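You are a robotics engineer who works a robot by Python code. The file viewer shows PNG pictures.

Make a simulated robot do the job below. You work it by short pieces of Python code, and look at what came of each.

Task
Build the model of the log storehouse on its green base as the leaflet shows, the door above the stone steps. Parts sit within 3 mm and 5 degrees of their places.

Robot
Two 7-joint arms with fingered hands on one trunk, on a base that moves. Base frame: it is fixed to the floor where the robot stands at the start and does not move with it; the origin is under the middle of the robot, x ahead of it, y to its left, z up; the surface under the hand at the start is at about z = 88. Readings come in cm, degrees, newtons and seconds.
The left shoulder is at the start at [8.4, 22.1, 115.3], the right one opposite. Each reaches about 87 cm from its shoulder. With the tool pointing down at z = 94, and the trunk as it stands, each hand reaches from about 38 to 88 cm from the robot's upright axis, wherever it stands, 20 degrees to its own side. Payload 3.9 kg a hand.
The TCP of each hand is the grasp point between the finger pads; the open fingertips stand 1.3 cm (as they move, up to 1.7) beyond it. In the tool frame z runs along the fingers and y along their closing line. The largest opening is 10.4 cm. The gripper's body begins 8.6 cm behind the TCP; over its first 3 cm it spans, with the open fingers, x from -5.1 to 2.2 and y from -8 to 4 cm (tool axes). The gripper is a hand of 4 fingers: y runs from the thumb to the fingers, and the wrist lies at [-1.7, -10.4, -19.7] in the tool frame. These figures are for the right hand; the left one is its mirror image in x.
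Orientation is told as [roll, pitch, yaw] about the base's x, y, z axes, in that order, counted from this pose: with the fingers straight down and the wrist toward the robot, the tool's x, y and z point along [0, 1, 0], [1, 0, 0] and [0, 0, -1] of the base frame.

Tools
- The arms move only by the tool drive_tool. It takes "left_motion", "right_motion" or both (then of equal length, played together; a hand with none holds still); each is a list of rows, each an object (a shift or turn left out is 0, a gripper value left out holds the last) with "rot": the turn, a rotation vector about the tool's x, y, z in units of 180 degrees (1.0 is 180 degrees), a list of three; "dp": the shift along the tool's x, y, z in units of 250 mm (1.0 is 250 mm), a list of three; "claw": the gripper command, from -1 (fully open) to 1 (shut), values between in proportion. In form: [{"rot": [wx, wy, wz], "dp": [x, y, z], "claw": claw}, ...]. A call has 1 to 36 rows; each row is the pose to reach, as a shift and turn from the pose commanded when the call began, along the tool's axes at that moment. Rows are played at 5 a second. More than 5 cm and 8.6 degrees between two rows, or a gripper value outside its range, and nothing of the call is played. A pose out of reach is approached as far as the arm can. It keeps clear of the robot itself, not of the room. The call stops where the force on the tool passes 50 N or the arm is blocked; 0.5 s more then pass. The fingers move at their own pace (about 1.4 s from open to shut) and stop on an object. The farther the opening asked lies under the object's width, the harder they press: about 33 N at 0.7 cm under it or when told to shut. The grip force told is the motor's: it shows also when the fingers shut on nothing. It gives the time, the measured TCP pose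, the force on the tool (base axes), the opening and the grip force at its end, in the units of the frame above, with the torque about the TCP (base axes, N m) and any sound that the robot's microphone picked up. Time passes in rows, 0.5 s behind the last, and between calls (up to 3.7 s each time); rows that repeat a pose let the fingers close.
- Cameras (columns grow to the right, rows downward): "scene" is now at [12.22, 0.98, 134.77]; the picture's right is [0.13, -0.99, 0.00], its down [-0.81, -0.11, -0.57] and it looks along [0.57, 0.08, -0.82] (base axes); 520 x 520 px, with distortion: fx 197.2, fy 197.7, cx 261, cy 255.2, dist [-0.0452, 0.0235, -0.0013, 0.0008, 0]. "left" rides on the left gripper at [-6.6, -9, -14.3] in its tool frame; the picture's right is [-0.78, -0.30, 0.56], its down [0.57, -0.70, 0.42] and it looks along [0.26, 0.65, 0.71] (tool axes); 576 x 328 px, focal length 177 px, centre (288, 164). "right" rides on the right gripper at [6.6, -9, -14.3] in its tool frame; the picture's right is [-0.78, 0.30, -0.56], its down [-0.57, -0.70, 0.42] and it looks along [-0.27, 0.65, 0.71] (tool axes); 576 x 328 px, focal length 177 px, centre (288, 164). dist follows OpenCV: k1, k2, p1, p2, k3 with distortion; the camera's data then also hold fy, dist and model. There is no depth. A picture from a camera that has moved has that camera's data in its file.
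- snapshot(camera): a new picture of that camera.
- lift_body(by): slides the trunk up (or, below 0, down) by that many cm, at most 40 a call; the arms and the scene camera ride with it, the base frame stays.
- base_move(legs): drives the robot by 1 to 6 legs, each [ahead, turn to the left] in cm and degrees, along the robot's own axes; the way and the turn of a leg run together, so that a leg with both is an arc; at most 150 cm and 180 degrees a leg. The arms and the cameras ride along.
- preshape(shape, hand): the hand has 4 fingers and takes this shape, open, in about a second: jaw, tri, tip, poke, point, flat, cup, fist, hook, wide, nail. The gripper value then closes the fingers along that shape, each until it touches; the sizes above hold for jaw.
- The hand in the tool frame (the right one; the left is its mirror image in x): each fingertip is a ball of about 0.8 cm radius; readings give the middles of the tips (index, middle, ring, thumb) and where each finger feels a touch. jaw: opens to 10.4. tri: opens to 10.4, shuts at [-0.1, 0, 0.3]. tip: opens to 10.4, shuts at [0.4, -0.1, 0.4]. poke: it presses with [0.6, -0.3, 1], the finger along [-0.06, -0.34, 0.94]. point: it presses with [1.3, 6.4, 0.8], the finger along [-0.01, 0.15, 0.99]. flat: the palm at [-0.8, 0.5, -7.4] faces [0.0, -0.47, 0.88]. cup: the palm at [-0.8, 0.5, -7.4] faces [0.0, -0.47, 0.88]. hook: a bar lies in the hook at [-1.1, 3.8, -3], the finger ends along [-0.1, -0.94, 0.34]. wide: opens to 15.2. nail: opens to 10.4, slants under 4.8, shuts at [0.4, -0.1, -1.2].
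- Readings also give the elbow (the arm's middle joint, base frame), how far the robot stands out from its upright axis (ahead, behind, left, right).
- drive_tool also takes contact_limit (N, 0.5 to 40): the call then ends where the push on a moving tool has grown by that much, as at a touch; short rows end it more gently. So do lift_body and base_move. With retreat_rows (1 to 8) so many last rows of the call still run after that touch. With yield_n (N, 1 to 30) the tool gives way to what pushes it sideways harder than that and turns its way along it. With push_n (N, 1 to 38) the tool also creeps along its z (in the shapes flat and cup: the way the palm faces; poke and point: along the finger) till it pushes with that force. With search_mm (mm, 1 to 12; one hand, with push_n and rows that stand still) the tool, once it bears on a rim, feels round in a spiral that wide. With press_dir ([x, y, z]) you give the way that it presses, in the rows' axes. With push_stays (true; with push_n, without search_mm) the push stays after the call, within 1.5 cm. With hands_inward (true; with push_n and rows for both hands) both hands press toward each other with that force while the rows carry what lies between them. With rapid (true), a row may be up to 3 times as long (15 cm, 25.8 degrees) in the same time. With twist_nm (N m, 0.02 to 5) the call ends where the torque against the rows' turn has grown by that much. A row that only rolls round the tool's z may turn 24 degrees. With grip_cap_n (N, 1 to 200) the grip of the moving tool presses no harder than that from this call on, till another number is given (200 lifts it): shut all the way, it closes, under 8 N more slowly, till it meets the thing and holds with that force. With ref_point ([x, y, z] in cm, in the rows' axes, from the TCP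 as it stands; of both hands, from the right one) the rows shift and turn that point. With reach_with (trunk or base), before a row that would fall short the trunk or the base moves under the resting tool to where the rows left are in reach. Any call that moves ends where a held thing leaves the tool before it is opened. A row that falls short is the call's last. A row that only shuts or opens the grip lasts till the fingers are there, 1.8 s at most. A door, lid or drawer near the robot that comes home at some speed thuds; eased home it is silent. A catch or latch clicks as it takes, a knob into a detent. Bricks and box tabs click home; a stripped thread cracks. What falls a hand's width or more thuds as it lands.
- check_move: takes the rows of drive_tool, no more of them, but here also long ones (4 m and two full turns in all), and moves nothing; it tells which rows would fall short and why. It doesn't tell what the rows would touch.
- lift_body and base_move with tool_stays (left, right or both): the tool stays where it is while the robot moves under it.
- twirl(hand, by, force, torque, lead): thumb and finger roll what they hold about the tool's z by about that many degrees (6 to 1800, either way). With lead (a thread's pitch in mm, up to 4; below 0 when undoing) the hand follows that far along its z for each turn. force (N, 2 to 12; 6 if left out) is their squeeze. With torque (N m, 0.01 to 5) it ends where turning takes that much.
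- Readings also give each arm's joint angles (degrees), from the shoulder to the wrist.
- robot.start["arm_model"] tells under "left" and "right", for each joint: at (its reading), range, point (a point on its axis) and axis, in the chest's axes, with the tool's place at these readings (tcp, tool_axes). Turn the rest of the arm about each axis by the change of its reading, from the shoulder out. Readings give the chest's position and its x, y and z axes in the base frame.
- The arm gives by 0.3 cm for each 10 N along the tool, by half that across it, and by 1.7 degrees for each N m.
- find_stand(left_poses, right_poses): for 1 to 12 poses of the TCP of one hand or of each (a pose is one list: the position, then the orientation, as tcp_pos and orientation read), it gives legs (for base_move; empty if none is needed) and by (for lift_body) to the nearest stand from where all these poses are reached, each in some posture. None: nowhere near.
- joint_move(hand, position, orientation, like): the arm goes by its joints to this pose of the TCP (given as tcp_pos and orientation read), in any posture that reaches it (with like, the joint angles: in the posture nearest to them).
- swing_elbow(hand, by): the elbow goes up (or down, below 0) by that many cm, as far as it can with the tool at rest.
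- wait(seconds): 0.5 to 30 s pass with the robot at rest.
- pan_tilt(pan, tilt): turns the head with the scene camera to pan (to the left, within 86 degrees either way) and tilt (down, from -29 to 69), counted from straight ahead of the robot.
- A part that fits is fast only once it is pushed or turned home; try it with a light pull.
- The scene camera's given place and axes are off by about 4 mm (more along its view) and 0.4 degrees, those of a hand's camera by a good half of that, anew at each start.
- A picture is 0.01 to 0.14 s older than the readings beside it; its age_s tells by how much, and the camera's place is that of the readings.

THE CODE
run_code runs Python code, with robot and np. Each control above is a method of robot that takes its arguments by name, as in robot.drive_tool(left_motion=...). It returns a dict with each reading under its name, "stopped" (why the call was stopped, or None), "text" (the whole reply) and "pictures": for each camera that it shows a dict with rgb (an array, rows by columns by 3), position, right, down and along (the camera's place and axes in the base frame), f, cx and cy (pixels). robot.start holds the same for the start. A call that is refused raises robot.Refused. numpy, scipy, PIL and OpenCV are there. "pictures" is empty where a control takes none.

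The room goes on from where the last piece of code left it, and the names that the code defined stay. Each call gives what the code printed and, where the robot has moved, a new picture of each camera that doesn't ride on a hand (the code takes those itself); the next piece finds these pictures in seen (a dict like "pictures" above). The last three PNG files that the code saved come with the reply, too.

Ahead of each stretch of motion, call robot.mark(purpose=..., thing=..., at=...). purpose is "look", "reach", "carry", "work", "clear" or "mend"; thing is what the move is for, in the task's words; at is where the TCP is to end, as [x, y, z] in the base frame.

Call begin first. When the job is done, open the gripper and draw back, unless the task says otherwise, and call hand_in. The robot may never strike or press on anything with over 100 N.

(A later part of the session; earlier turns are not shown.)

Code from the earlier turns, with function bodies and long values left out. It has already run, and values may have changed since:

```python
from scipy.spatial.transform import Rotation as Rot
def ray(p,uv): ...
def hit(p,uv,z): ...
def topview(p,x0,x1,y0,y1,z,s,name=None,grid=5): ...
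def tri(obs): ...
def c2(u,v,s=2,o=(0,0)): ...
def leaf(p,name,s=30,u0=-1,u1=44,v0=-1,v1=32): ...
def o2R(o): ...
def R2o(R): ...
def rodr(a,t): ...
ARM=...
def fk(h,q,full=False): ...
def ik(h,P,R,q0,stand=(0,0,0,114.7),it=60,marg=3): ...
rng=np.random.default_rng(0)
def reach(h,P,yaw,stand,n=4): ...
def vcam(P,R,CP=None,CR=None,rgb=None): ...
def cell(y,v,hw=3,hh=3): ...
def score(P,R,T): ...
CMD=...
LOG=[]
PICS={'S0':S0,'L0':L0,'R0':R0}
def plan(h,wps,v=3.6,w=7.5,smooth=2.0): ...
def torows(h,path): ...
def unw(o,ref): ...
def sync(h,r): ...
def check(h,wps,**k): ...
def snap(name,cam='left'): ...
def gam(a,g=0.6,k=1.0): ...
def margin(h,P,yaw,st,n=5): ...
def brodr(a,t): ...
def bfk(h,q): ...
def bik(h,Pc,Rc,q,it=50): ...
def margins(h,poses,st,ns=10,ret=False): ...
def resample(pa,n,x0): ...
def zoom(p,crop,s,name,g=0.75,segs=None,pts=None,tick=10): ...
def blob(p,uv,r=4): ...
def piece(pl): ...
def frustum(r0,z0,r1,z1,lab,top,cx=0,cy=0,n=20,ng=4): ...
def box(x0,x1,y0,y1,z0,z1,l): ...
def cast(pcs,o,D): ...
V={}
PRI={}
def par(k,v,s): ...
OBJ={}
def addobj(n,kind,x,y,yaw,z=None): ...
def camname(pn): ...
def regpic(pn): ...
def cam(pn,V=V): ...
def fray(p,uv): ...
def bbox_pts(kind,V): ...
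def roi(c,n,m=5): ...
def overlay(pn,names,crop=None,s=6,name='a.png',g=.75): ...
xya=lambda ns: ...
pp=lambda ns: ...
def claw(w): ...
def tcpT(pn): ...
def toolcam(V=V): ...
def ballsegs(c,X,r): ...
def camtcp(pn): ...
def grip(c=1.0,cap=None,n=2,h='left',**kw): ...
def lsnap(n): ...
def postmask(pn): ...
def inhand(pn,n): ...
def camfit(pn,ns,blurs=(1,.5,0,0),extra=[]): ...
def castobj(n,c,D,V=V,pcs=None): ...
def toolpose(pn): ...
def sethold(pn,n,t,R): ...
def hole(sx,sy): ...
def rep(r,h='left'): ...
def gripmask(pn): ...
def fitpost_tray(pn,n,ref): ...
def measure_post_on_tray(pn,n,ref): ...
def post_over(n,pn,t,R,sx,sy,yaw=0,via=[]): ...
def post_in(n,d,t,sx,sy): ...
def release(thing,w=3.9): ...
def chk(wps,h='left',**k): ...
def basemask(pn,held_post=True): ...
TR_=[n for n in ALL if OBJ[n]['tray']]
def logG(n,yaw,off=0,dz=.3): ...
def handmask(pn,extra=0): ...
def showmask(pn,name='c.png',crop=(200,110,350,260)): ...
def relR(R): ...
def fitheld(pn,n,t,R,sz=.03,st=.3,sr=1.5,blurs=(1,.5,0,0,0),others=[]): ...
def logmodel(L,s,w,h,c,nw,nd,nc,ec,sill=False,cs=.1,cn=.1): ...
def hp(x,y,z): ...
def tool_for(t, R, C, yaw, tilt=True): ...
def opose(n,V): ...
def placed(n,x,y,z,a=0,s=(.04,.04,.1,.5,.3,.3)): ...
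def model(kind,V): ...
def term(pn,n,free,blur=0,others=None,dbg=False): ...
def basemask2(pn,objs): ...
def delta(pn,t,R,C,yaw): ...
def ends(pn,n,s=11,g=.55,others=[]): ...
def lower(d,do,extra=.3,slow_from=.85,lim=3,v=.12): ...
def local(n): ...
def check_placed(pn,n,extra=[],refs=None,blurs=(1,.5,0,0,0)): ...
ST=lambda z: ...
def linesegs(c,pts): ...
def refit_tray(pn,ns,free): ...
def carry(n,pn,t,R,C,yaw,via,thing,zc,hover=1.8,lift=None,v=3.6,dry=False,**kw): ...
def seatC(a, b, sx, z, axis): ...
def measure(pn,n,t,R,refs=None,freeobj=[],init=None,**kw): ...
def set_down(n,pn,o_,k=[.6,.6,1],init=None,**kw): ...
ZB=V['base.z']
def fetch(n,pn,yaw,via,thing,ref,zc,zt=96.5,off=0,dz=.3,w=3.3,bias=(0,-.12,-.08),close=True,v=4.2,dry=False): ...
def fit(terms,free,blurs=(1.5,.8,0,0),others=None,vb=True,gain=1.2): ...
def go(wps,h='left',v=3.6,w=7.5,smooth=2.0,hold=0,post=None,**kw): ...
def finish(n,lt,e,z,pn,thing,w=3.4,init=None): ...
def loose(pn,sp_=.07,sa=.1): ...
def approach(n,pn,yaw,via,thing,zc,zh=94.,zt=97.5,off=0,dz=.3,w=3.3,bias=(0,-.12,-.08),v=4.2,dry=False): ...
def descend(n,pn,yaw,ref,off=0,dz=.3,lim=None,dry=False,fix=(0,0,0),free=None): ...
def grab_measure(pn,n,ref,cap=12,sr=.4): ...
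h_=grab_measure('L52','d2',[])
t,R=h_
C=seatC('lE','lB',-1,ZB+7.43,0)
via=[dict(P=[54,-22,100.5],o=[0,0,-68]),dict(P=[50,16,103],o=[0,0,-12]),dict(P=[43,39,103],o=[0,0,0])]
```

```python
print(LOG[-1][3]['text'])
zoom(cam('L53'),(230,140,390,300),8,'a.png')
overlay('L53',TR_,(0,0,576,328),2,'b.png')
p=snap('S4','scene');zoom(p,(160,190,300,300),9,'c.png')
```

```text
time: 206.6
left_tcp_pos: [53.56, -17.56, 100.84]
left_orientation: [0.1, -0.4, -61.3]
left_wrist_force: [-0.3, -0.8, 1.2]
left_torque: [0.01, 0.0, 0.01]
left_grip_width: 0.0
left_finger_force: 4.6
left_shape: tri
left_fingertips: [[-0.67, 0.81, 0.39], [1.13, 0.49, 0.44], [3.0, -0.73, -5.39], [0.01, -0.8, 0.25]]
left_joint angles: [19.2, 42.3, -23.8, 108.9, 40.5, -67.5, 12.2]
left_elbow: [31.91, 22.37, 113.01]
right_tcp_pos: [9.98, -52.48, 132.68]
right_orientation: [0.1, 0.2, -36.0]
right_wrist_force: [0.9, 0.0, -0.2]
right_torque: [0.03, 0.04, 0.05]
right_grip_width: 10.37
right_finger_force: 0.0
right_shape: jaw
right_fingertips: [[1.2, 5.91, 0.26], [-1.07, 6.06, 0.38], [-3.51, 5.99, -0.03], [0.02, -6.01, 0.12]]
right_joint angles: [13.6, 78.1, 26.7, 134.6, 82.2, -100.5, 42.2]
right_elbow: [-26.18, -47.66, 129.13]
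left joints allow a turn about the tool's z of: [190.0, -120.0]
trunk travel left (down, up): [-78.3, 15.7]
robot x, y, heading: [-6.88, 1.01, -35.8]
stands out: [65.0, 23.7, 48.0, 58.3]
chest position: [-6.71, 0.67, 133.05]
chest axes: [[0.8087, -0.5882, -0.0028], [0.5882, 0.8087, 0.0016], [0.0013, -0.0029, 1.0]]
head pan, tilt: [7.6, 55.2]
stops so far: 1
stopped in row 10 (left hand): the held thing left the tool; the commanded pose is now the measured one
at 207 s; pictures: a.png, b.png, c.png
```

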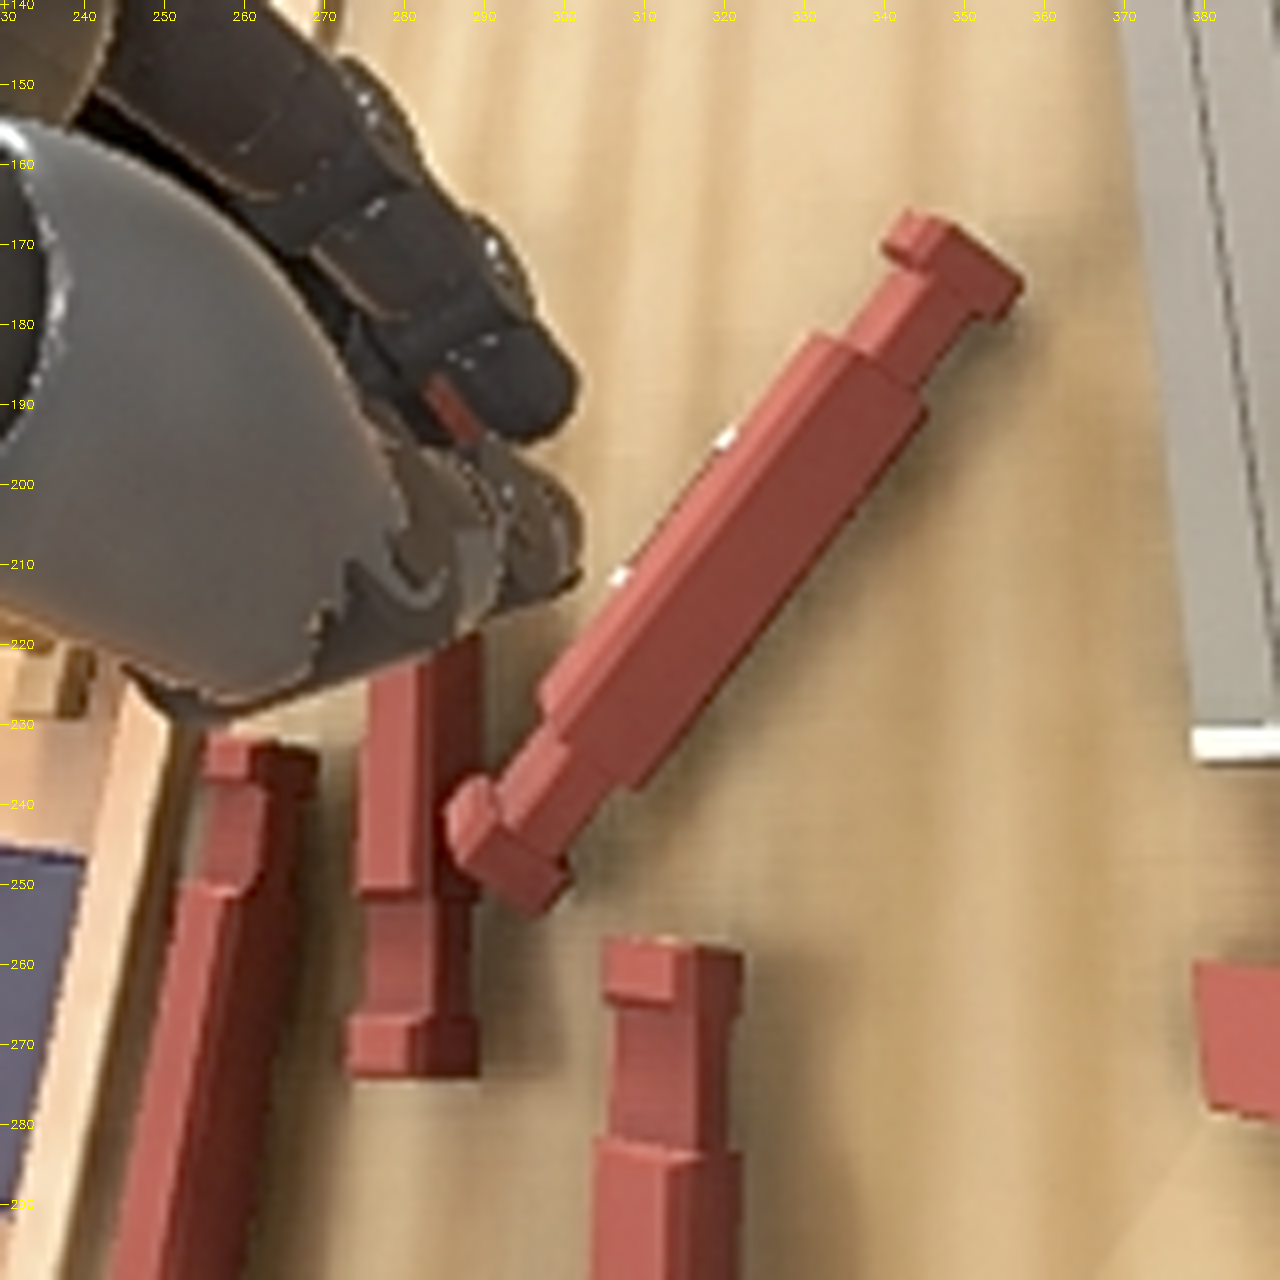

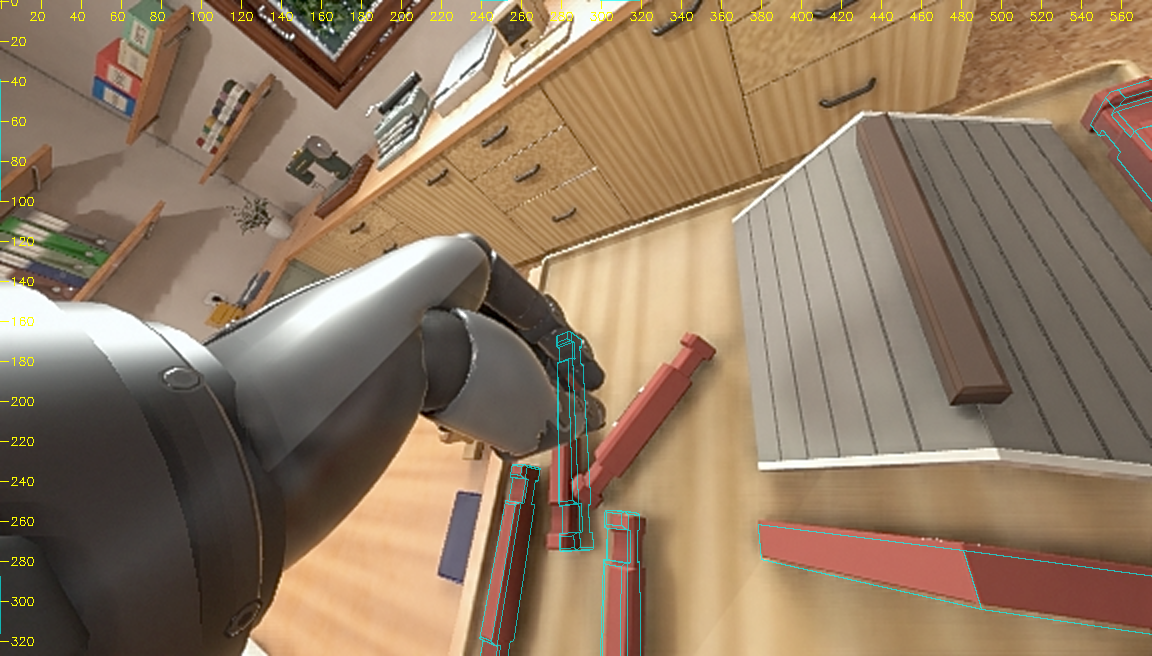

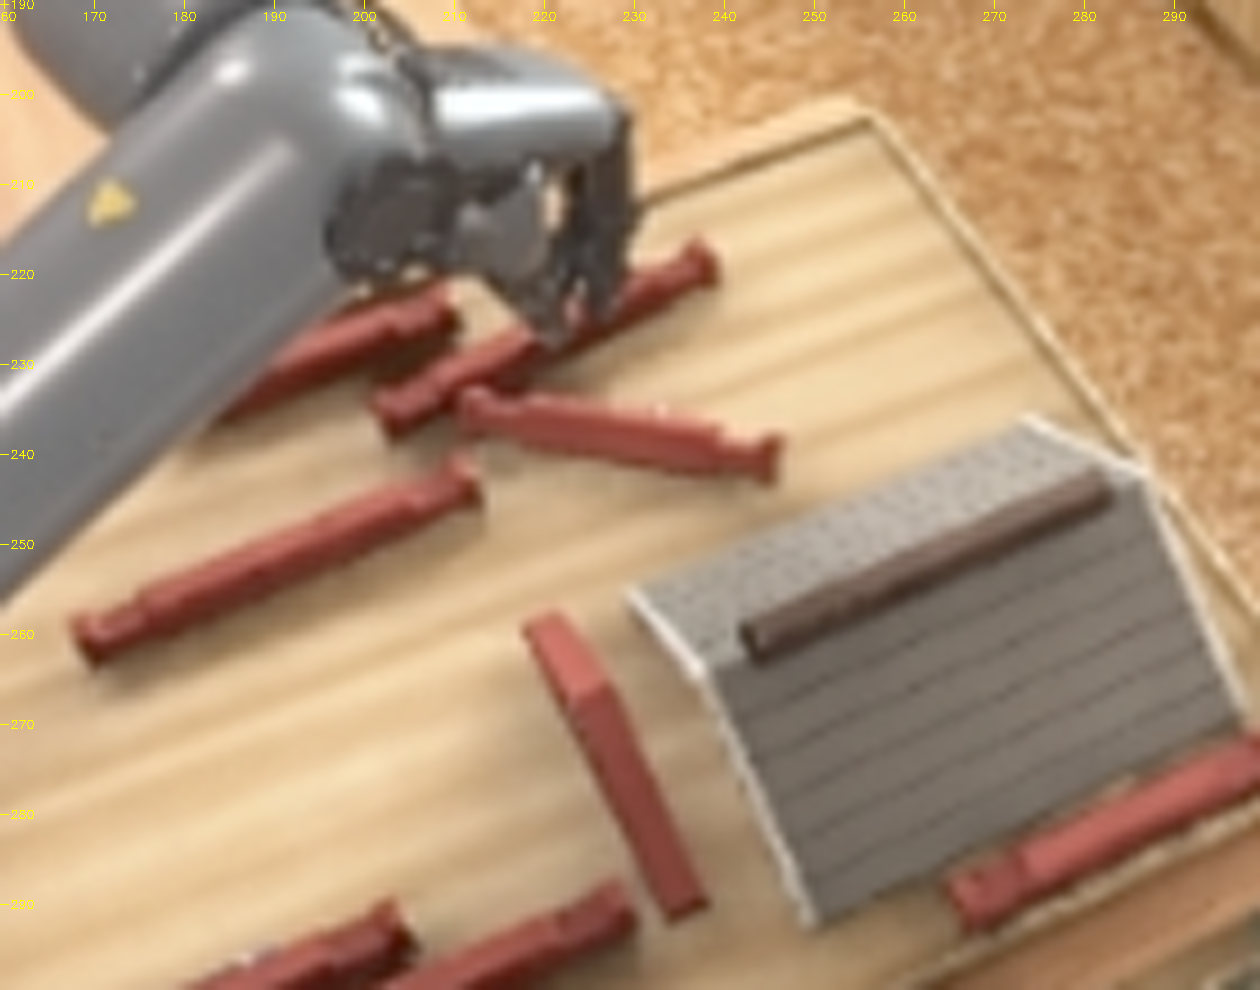

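```python
lsnap('L54');regpic('L54');zoom(cam('L54'),(230,140,390,300),8,'a.png')
print(OBJ['d2'],{k:V[k] for k in V if k.startswith('d2.')})
```

```text
camtcp [ 53.69 -17.82 100.73] [ -0.01  -0.41 -61.26] minus cmd [ 0.16 -0.28 -0.05]
{'kind': 'short', 'tray': False, 'off': True} {'d2.x': np.float64(53.67607633925434), 'd2.y': np.float64(-17.51570326911098), 'd2.a': np.float64(32.07214014281215), 'd2.z': np.float64(99.66068841338183), 'd2.r': np.float64(-1.0233012335908367), 'd2.p': np.float64(0.15711027234259642)}
at 207 s; pictures: a.png
```

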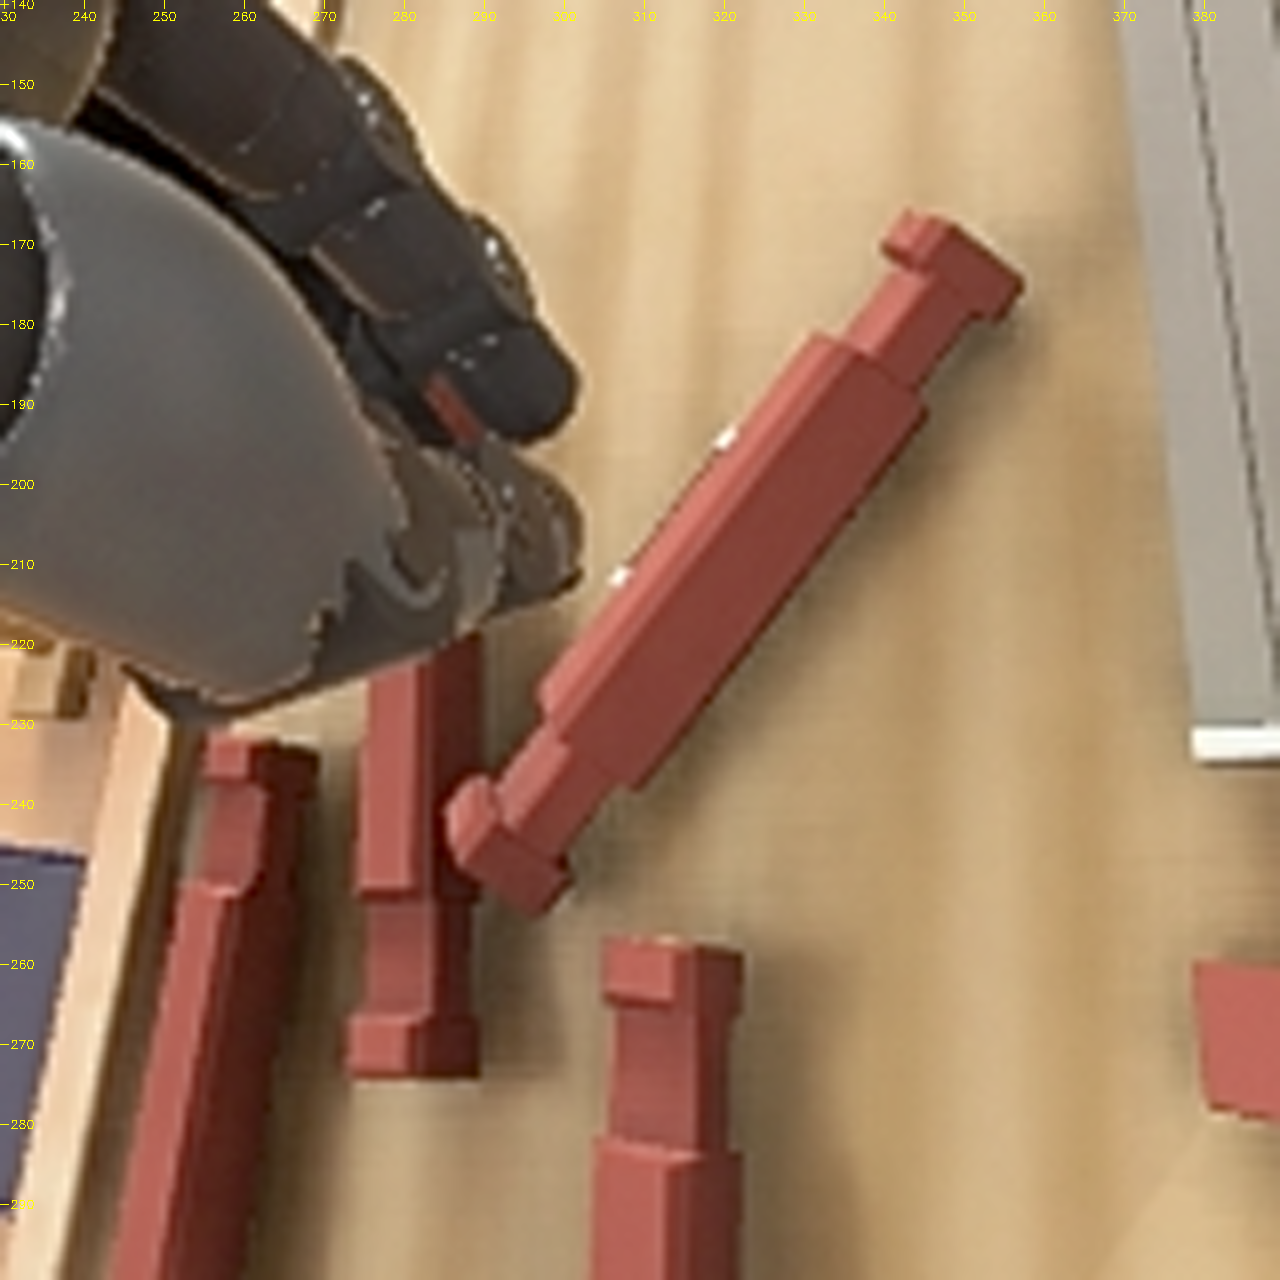

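```python
c=cam('L54');print(c['position'])
A=hit(c,np.array([[349,173],[293,245]]),89.8);print(A)
ctr=A.mean(0);dv=A[1]-A[0];ang=np.degrees(np.arctan2(dv[1],dv[0]));print(ctr,ang,np.linalg.norm(dv))
OBJ['d2']['off']=False
if 'd2' not in TR_:TR_.append('d2')
V['lD.x']+=.4
for k,v,s in zip('xyzrpa',(ctr[0],ctr[1],89.85,45,0,ang),(1,1,.3,30,3,10)):par('d2.'+k,v,s)
for k,s in zip('xya',(1,1,5)):PRI['lD.'+k]=(V['lD.'+k],s)
overlay('L54',['d2','lD','lC','sB'],(230,140,390,300),8,'a.png')
```

```text
[ 43.52 -12.94 114.88]
[[ 50.92 -24.76  89.8 ]
 [ 59.83 -13.97  89.8 ]]
[ 55.37 -19.36  89.8 ] 50.4433793315378 13.998859479647166
at 207 s; pictures: a.png
```

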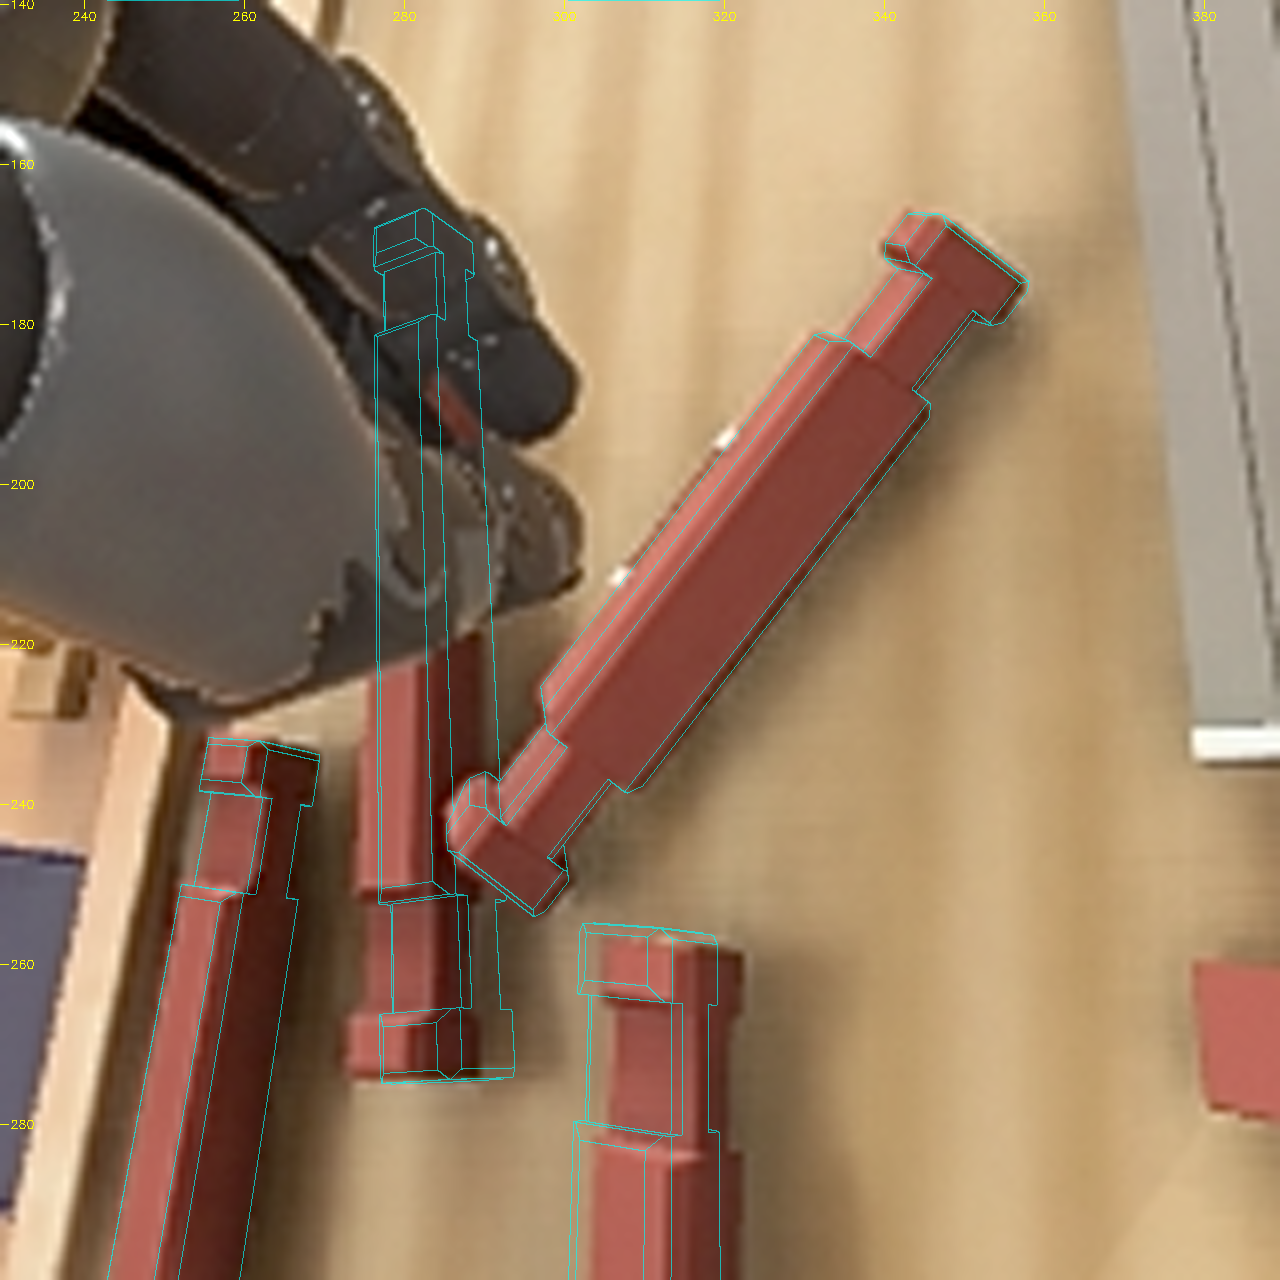

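```python
loose('L54',.1,.1);regpic('S4')
for k,s in zip('xya',(1,1,5)):PRI['lC.'+k]=(V['lC.'+k],s)
V['lD.x']+=.3;V['lD.a']+=2;V['lC.x']-=.3
fit([('L54',m) for m in ('d2','lD','lC','sB','g2')],pp(['L54'])+['d2.'+k for k in 'xyzrpa']+xya(['lD','lC']),blurs=(2,1.5,1,.5,0,0),vb=False,gain=1.4,others=TR_)
for n in('d2','lD','lC','sB'):print(n,opose(n,V)[1],[round(V[n+'.'+k],1) for k in 'rpa'])
overlay('L54',TR_,(230,140,390,328),6,'a.png');overlay('S4',TR_,(130,190,320,345),6,'b.png')
print(CMD['right'],{h:ARM[h]['rng'].tolist() for h in ARM})
```

```text
d2 [ 55.35 -19.13  89.92] [np.float64(39.1), np.float64(0.2), np.float64(50.7)]
lD [ 62.6  -18.56  89.82] [0.0, 0.0, np.float64(-80.3)]
lC [56.02 -3.5  89.82] [0.0, 0.0, np.float64(-88.9)]
sB [66.47 -7.92 89.82] [0.0, 0.0, np.float64(89.9)]
{'P': array([ 10.14, -52.19, 127.98]), 'o': array([ -0.1,   0. , -36. ]), 'c': -1.0} {'left': [[-66.0, 170.0], [-23.0, 147.0], [-147.0, 147.0], [2.0, 144.0], [-164.0, 164.0], [-115.0, 115.0], [-172.0, 172.0]], 'right': [[-66.0, 170.0], [-23.0, 147.0], [-147.0, 147.0], [2.0, 144.0], [-164.0, 164.0], [-115.0, 115.0], [-172.0, 172.0]]}
at 207 s; pictures: a.png, b.png
```

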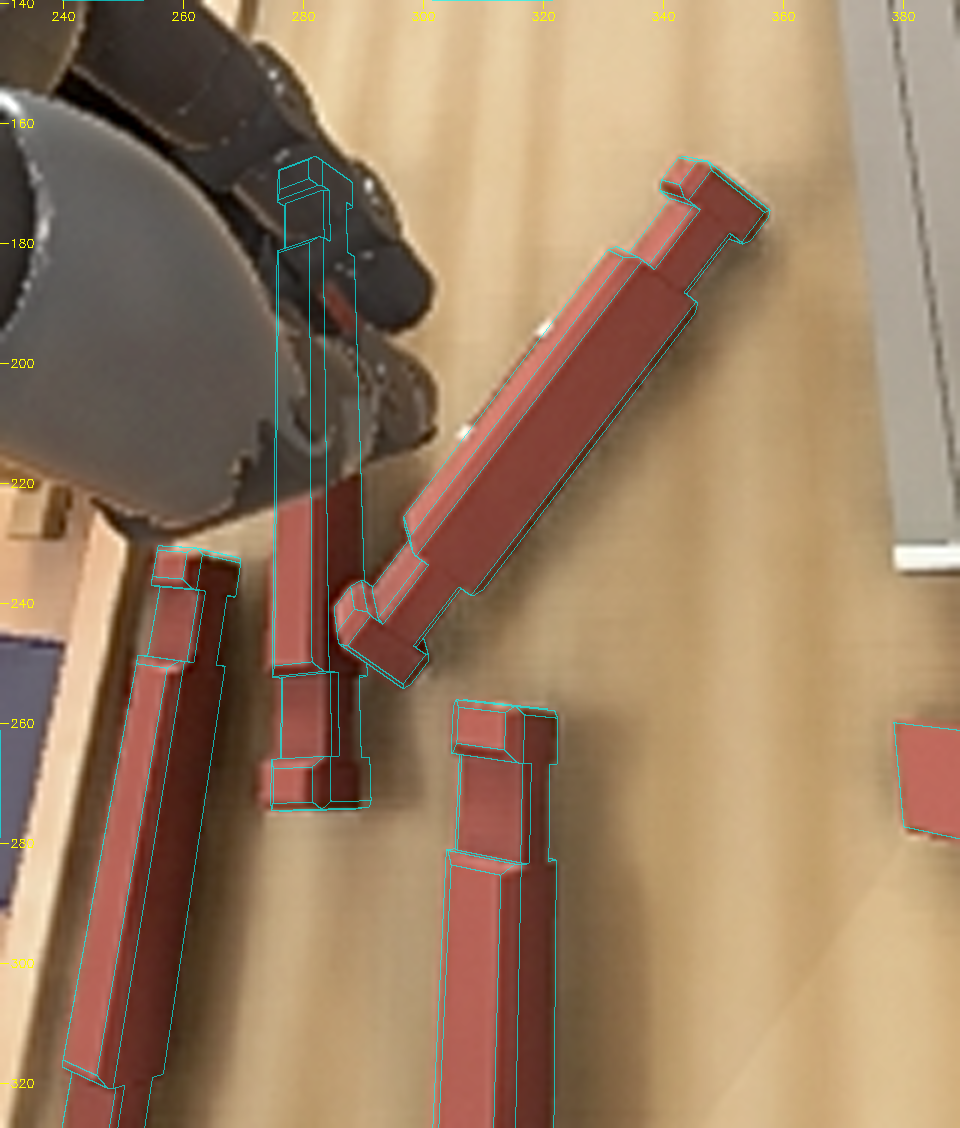

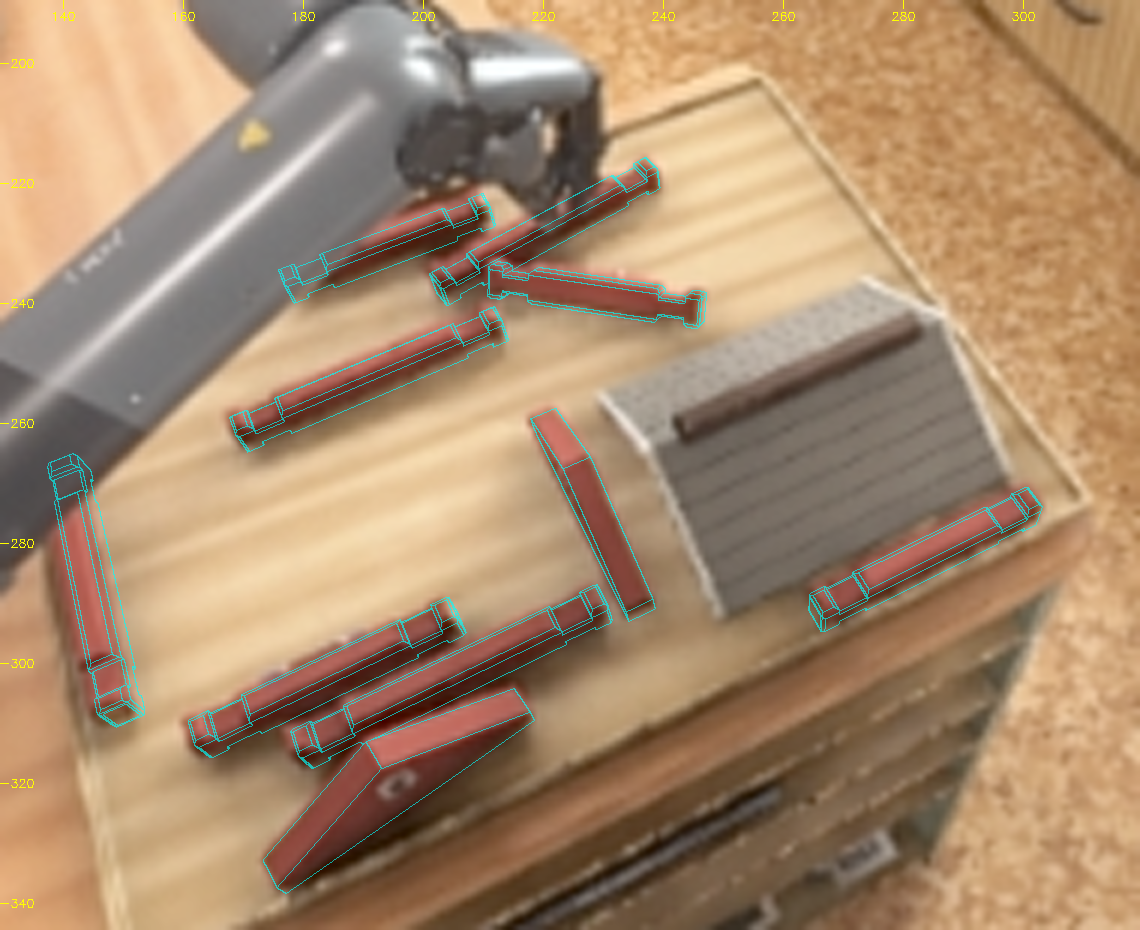

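```python
st=ST(133.05)
def ikb(h,P,R,st,ns=8,q0=None,sd=1):
    Rb=rodr([0,0,1],np.radians(st[2]));P=np.array(P,float).reshape(-1,3);R=np.array(R).reshape(-1,3,3)
    Pc=np.repeat((P-[st[0],st[1],st[3]])@Rb,ns,0);Rc=np.repeat(Rb.T@R,ns,0);lo,hi=ARM[h]['rng'].T
    q=np.clip(np.array([45,60,0,100,30,-85,0] if q0 is None else q0)+sd*rng.normal(0,1,(len(Pc),7))*[30,25,30,20,60,15,100],lo+5,hi-5)
    q,e,pts=bik(h,Pc,Rc,q,it=60);mg=np.minimum(q-lo,hi-q).min(1)
    out=lambda p_,r:(p_[:,0]>13+r)|(np.abs(p_[:,1])>16+r)
    ok=(e<0.15)&(pts[:,3,2]+st[3]>104)&out(pts[:,3],6)&out(pts[:,5],6)&out((pts[:,3]+pts[:,5])/2,5)&(q[:,5]<-15)
    mg=np.where(ok,mg,-1).reshape(-1,ns);b=mg.argmax(1);i=np.arange(len(b))
    return mg.max(1),q.reshape(-1,ns,7)[i,b],pts.reshape(-1,ns,pts.shape[1],3)[i,b]@Rb.T+[st[0],st[1],st[3]]
Gd=np.array([55.35,-19.13,90.2])-4*np.array([np.cos(np.radians(50.7)),np.sin(np.radians(50.7)),0])
for z in(133.05,128,123):
    print(z,ikb('right',Gd,o2R([0,0,-39.3]),ST(z),20)[:2])
FX=np.diag([1,-1,-1.])
N=1500
Rl=(Rot.from_rotvec(rng.normal(0,1,(N,3))*np.radians([45,45,45]))*Rot.from_matrix(o2R([0,0,-80]))).as_matrix()
Pl=np.c_[rng.uniform(40,56,N),rng.uniform(-28,0,N),rng.uniform(106,124,N)]
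Pr=Pl+Rl@np.array([-4.4,0,1.2]);Rr=Rl@FX
ml,ql,pl=ikb('left',Pl,Rl,st,5);mr,qr,pr=ikb('right',Pr,Rr,st,5)
sc=np.minimum(ml,mr);sc[(pr[:,5,2]<107)|(pl[:,5,2]<107)]=-2
for i in np.argsort(-sc)[:20]:
    print(round(sc[i]),Pl[i].round(0),'oL',R2o(Rl[i]).round(0),'zL',Rl[i][:,2].round(2),'yL',Rl[i][:,1].round(2),ql[i].round(0),qr[i].round(0),'turnR',round(np.degrees(Rot.from_matrix(Rr[i]@o2R([0,0,-39.3]).T).magnitude())))
```

```text
133.05 (array([20.48]), array([[  73.53,   -2.52, -100.32,   50.79,   43.05,  -57.56,   97.38]]))
128 (array([26.03]), array([[ 74.98,   3.03, -92.37,  60.61,  40.64, -65.07,  94.88]]))
123 (array([30.67]), array([[ 82.62,   7.67, -93.5 ,  68.54,  47.65, -67.61,  96.58]]))
35 [ 43. -20. 108.] oL [-46. -54. -61.] zL [-0.36 -0.84 -0.41] yL [ 0.29 -0.52  0.81] [  0.  33.  -3. 105. 126. -49. -57.] [ 42.  28. -40.  79. 127. -80. 122.] turnR 140
34 [ 46. -11. 119.] oL [   6.  -47. -120.] zL [-0.26 -0.68 -0.68] yL [-0.34 -0.6   0.73] [  9.  41.  17. 110. 121. -81. -58.] [ 27.  11. -34.  97. 109. -56. 106.] turnR 141
34 [ 54. -25. 122.] oL [ -21.  -45. -102.] zL [-0.49 -0.57 -0.66] yL [-0.15 -0.69  0.71] [ 46.  37.  -5.  70. 118. -81. -49.] [ 43.  16. -24.  77. 121. -64. 122.] turnR 153
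34 [ 55. -26. 109.] oL [-53. -32. -75.] zL [-0.7  -0.51 -0.51] yL [ 0.22 -0.82  0.52] [ 50.  34. -18.  42. 126. -80. -46.] [ 50.  12. -29.  49. 130. -75. 131.] turnR 169
33 [ 49. -27. 118.] oL [  18.  -74. -137.] zL [-0.45 -0.85 -0.27] yL [-0.21 -0.19  0.96] [ 33.  24.   3.  71. 131. -81. -83.] [ 43.  34. -34.  94. 106. -62. 121.] turnR 122
31 [ 50. -25. 112.] oL [  -3.  -52. -119.] zL [-0.43 -0.67 -0.61] yL [-0.29 -0.54  0.79] [ 33.  29.  -0.  73. 116. -84. -71.] [ 30.  10. -20.  78. 106. -69. 105.] turnR 142
31 [ 53. -27. 116.] oL [-31. -35. -86.] zL [-0.48 -0.52 -0.71] yL [ 0.05 -0.82  0.57] [ 41.  43. -17.  78. 116. -66. -37.] [ 48.  13. -23.  54. 133. -81. 117.] turnR 161
30 [ 52. -16. 116.] oL [-45. -17. -85.] zL [-0.69 -0.26 -0.67] yL [ 0.08 -0.95  0.29] [ 40.  56. -20.  78. 127. -81. -24.] [ 32.  11. -32.  83. 134. -52. 136.] turnR 177
30 [ 46. -14. 116.] oL [   7.  -50. -117.] zL [-0.23 -0.73 -0.64] yL [-0.29 -0.58  0.76] [ 10.  23.  19. 111. 106. -85. -59.] [ 30.  15. -32.  89. 115. -64. 100.] turnR 137
30 [ 45. -14. 118.] oL [-47. -62. -63.] zL [-0.38 -0.87 -0.32] yL [ 0.21 -0.42  0.88] [  5.   7.  27. 114. 108. -80. -40.] [ 50.  31. -44.  99. 121. -64. 140.] turnR 134
30 [ 50.  -3. 118.] oL [  35.  -54. -132.] zL [-0.02 -0.88 -0.48] yL [-0.39 -0.43  0.81] [ -4.  41.  27. 105. 134. -78. -85.] [  98.   10. -116.   57. -134.  -58.   36.] turnR 121
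30 [ 50. -13. 114.] oL [-44. -27. -69.] zL [-0.53 -0.55 -0.64] yL [ 0.31 -0.83  0.46] [ 11.  53.   2. 101. 119. -64. -22.] [  85.   18. -110.   54. -134.  -77.   91.] turnR 166
30 [ 46. -21. 113.] oL [-17. -57. -91.] zL [-0.32 -0.8  -0.52] yL [-0.01 -0.54  0.84] [ 12.  15.  14. 104. 102. -75. -53.] [ 32.  11. -19.  82. 105. -85. 118.] turnR 137
30 [ 55. -24. 122.] oL [ -17.  -45. -108.] zL [-0.49 -0.54 -0.68] yL [-0.22 -0.68  0.7 ] [ 50.  40. -10.  62. 123. -85. -56.] [ 47.  22. -35.  76. 134. -53. 113.] turnR 153
30 [ 43. -19. 121.] oL [ -12.  -32. -122.] zL [-0.46 -0.33 -0.83] yL [-0.45 -0.71  0.53] [ 35.  50.  -8.  98. 123. -85. -44.] [  7.   7. -26. 112. 105. -48. 117.] turnR 164
30 [ 53. -10. 124.] oL [-79. -23. -62.] zL [-0.83 -0.53 -0.18] yL [ 0.44 -0.81  0.39] [ 21.  46.  11.  83. 134. -83.  -2.] [ 111.   30. -107.   77. -134.  -46.  131.] turnR 177
30 [ 55.  -7. 119.] oL [-51. -13. -59.] zL [-0.59 -0.52 -0.62] yL [ 0.51 -0.83  0.22] [ 13.  61.   8.  97. 119. -71.  -1.] [  86.    7. -102.   38. -134.  -81.  117.] turnR 177
30 [ 46.  -4. 112.] oL [-54. -36. -58.] zL [-0.49 -0.72 -0.48] yL [ 0.43 -0.69  0.59] [ -4.  20.  30. 112. 107. -85. -22.] [ 46.  18. -51.  85. 134. -58. 139.] turnR 157
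30 [ 42.  -6. 119.] oL [-57. -35. -79.] zL [-0.76 -0.47 -0.45] yL [ 0.15 -0.8   0.58] [  2.  45.  17. 107. 134. -85. -22.] [  80.   42.  -87.  108. -134.  -20.   78.] turnR 169
30 [ 43. -18. 116.] oL [  -9.  -45. -119.] zL [-0.48 -0.54 -0.69] yL [-0.34 -0.62  0.71] [ 22.  48.  -7.  99. 130. -75. -59.] [  8.   7. -23. 109.  95. -61. 119.] turnR 151
at 207 s; pictures: none, as the robot has not moved
```

```python
sync('left',LOG[-1][3]);
ua=np.array([np.cos(np.radians(50.7)),np.sin(np.radians(50.7)),0]);us=np.array([ua[1],-ua[0],0])
def tiltR(th,yaw=-39.3): return Rot.from_rotvec(np.radians(th)*ua).as_matrix()@o2R([0,0,yaw])
Pt,Rt=toolpose('L54');offv=Pt-CMD['left']['P'];print(offv)
ctr=opose('d2',V)[1].copy();ctr[2]=V['zt']
def Mpose(s,h,th,al=0):
    R=tiltR(th);return ctr+s*us+al*ua+[0,0,h]-R@[.1,0,.3]-offv,R2o(R)
P1,o1=Mpose(.1,1.45,10);print(P1,o1)
wps=[dict(P=P1+[0,0,5.5],o=o1,c=claw(4.0),n=4),dict(P=P1+[0,0,2.6],v=2)]
P2,o2=Mpose(-.3,1.8,-18,-.6)
print(chk(wps+[dict(P=P1),dict(P=P2,o=o2)]))
robot.mark(purpose='mend',thing='front log with the yellow lock',at=P1.tolist())
r=go(wps,hold=1)
lsnap('L55');loose('L55',.1,.1)
fit([('L55',m) for m in ('lD','lC','sB','d2')],pp(['L55'])+['d2.'+k for k in 'xyr']+xya(['lD']),blurs=(1,.5,0,0),vb=False,gain=1.4,others=TR_)
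print(opose('d2',V)[1],V['d2.r'],opose('lD',V)[1],V['lD.a']);Pt,Rt=toolpose('L55');print(Pt-CMD['left']['P'])
overlay('L55',TR_,(190,100,450,300),5,'a.png')
```

```text
[ 0.1  -0.07 -0.1 ]
[ 55.3  -19.23  90.49] [  0.   10.  -39.3]
OK
t 208.8 | P [55.12, -18.98, 92.89] [-0.3, 9.9, -39.0] | cmd [ 55.3  -19.23  93.09] [  0.   10.  -39.3] | F [-0.7, -0.7, -0.1] T [-0.03, 0.02, 0.0] w 3.93 gf 0.1 q [26, 32, -31, 90, 26, -72, 32] chest 133.15
  camtcp [ 55.32 -19.29  92.97] [ -0.45   9.82 -39.17] minus cmd [ 0.03 -0.06 -0.12]
[ 55.32 -19.22  89.92] 35.93124661304248 [ 62.56 -18.55  89.82] -82.20519532398094
[-0.04  0.02 -0.08]
at 209 s; pictures: scene, a.png
```

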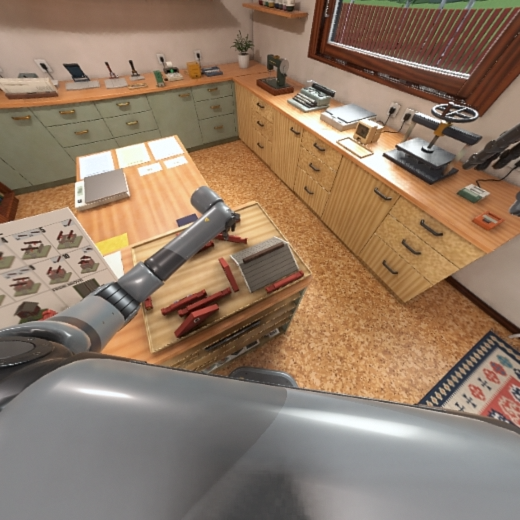

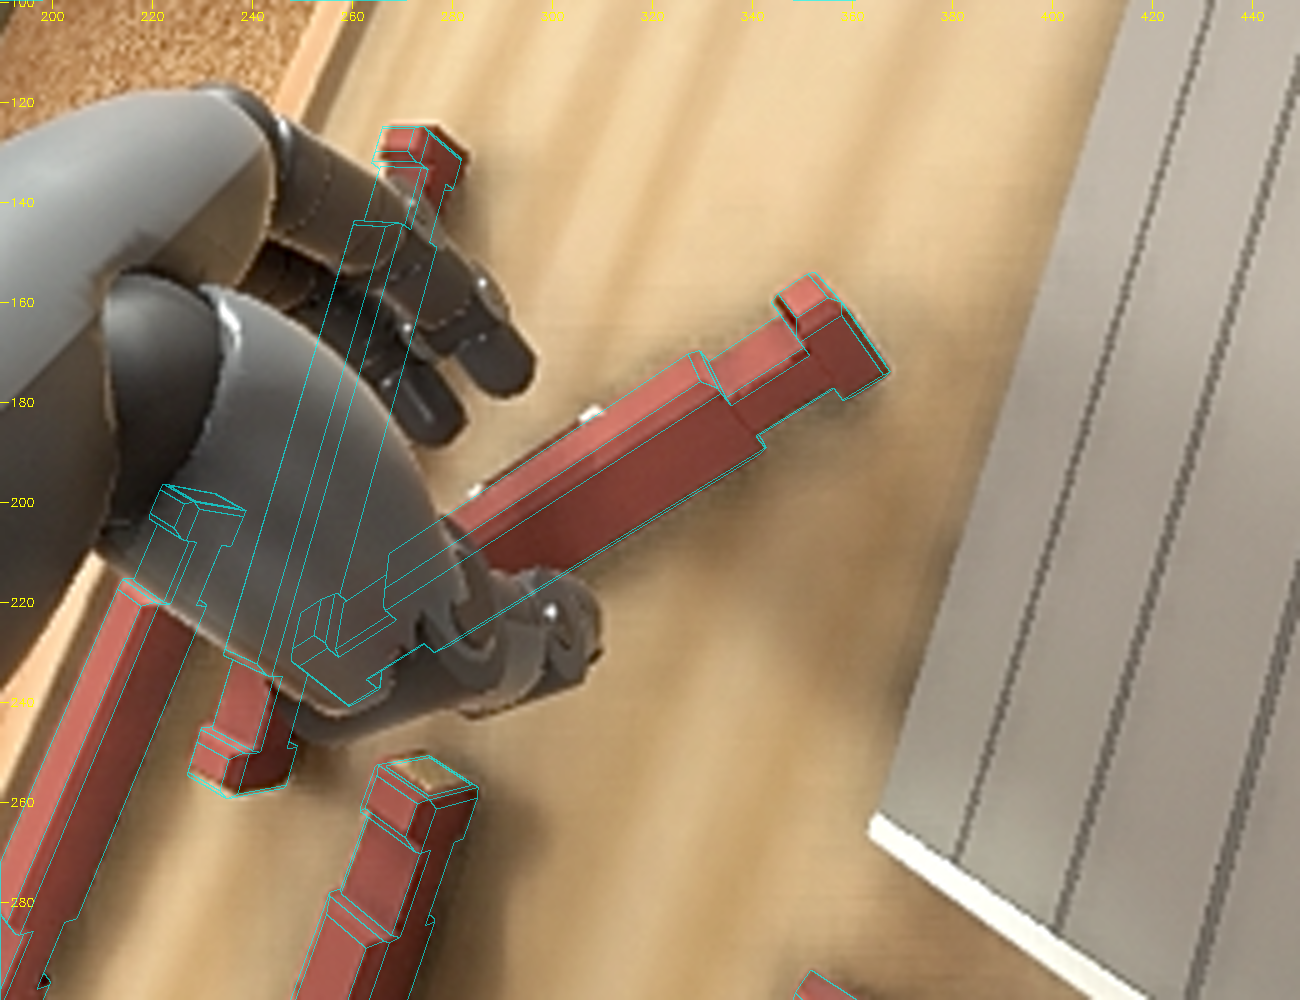

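```python
offv=Pt-CMD['left']['P'];ctr=opose('d2',V)[1].copy();ctr[2]=V['zt']
P1,o1=Mpose(.05,1.42,10);P2,o2=Mpose(-.3,1.75,-15,-.6)
r=go([dict(P=P1,o=o1,v=1.1)],smooth=1,hold=1,post=[1,1],grip_cap_n=8);print(r['left_fingertips'])
lsnap('L56');zoom(cam('L56'),(220,130,400,270),7,'a.png')
```

```text
t 211.8 | P [55.34, -19.12, 90.46] [-0.4, 9.8, -39.2] | cmd [ 55.38 -19.38  90.45] [  0.   10.  -39.3] | F [0.0, -0.17, 0.07] T [0.0, 0.0, 0.01] w 1.61 gf 7.7 q [25, 30, -32, 87, 25, -69, 32] chest 133.15
    left_touch [[-0.75, 0.75, 0.28], [1.11, 0.77, 0.31], None, [0.02, -1.09, 0.44]]
[[-0.88, 1.29, 0.4], [1.07, 1.29, 0.29], [3.01, -0.8, -5.6], [-0.04, -1.68, 0.32]]
  camtcp [ 55.3  -19.21  90.52] [ -0.55   9.72 -39.07] minus cmd [-0.08  0.17  0.07]
at 212 s; pictures: scene, a.png
```

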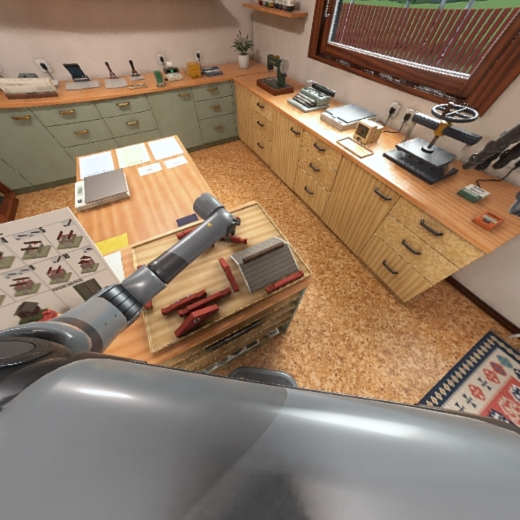

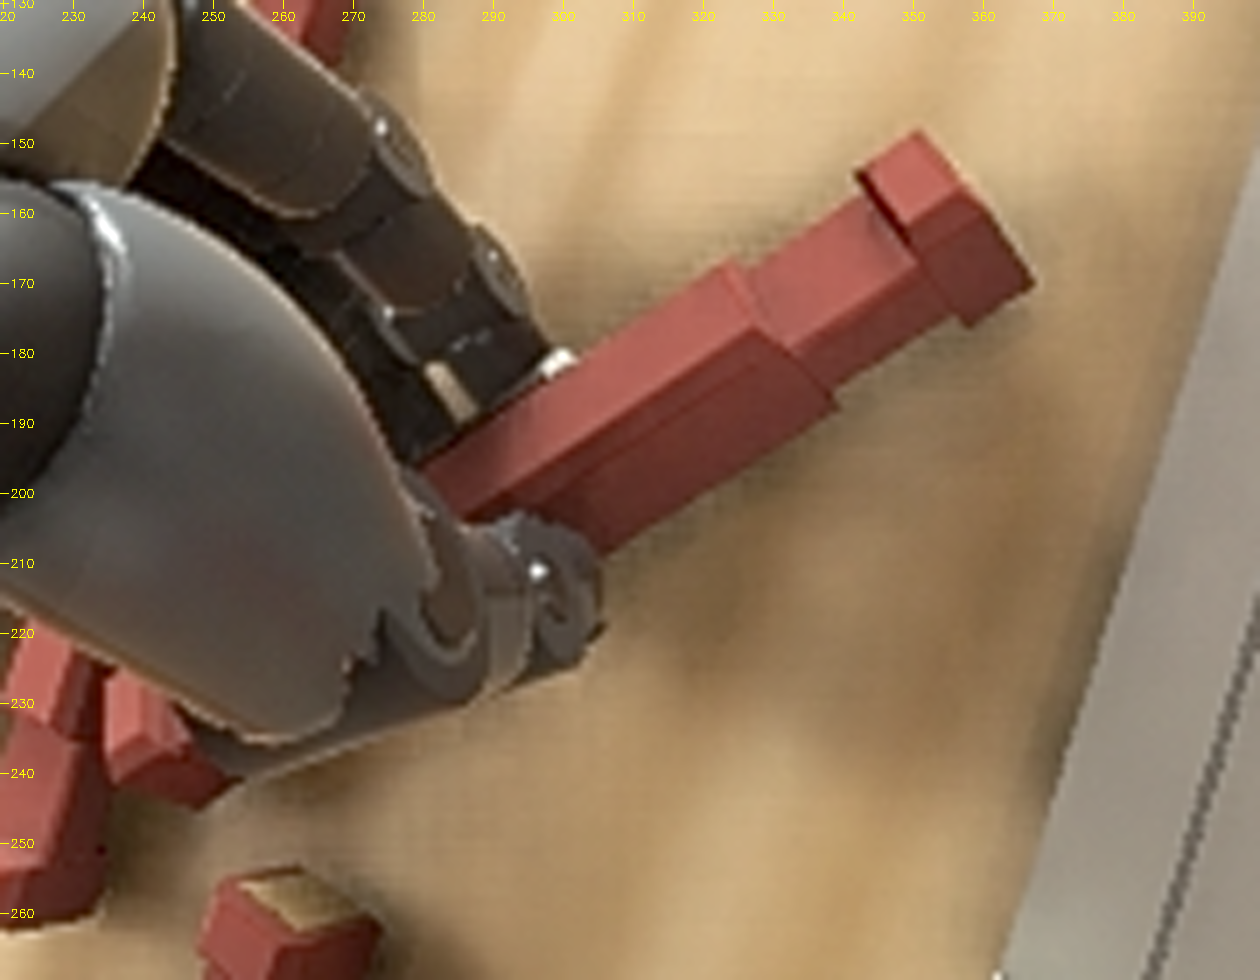

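```python
regpic('L56');loose('L56',.1,.1)
fit([('L56',m) for m in ('lD','lC','sB')],pp(['L56']),blurs=(1,.5,0),vb=False,gain=1.4,others=TR_)
V['d2.r']=15;PRI['d2.r']=(15,10)
t,R,Pt,Rt=inhand('L56','d2');t[1]=-.15
t,R=fitheld('L56','d2',t,R,sz=.15,st=1,sr=10,blurs=(1.5,1,.5,0,0,0),others=['lD','lC','sB'])
print(opose('d2',V)[1],[V['d2.'+k] for k in 'rpa'],Pt-CMD['left']['P'])
overlay('L56',TR_,(220,130,400,270),7,'a.png')
```

```text
L56 in hand [-0.04 -0.33  0.6 ] yaw/tilt/roll [ 0.15 -0.13  8.75] tool [ 55.4  -19.21  90.53] [ -0.47   9.58 -39.07]
[ 55.04 -18.97  89.99] [np.float64(18.325925331853686), np.float64(0.36682249869570493), np.float64(50.837234929775654)] [0.03 0.18 0.08]
at 212 s; pictures: a.png
```

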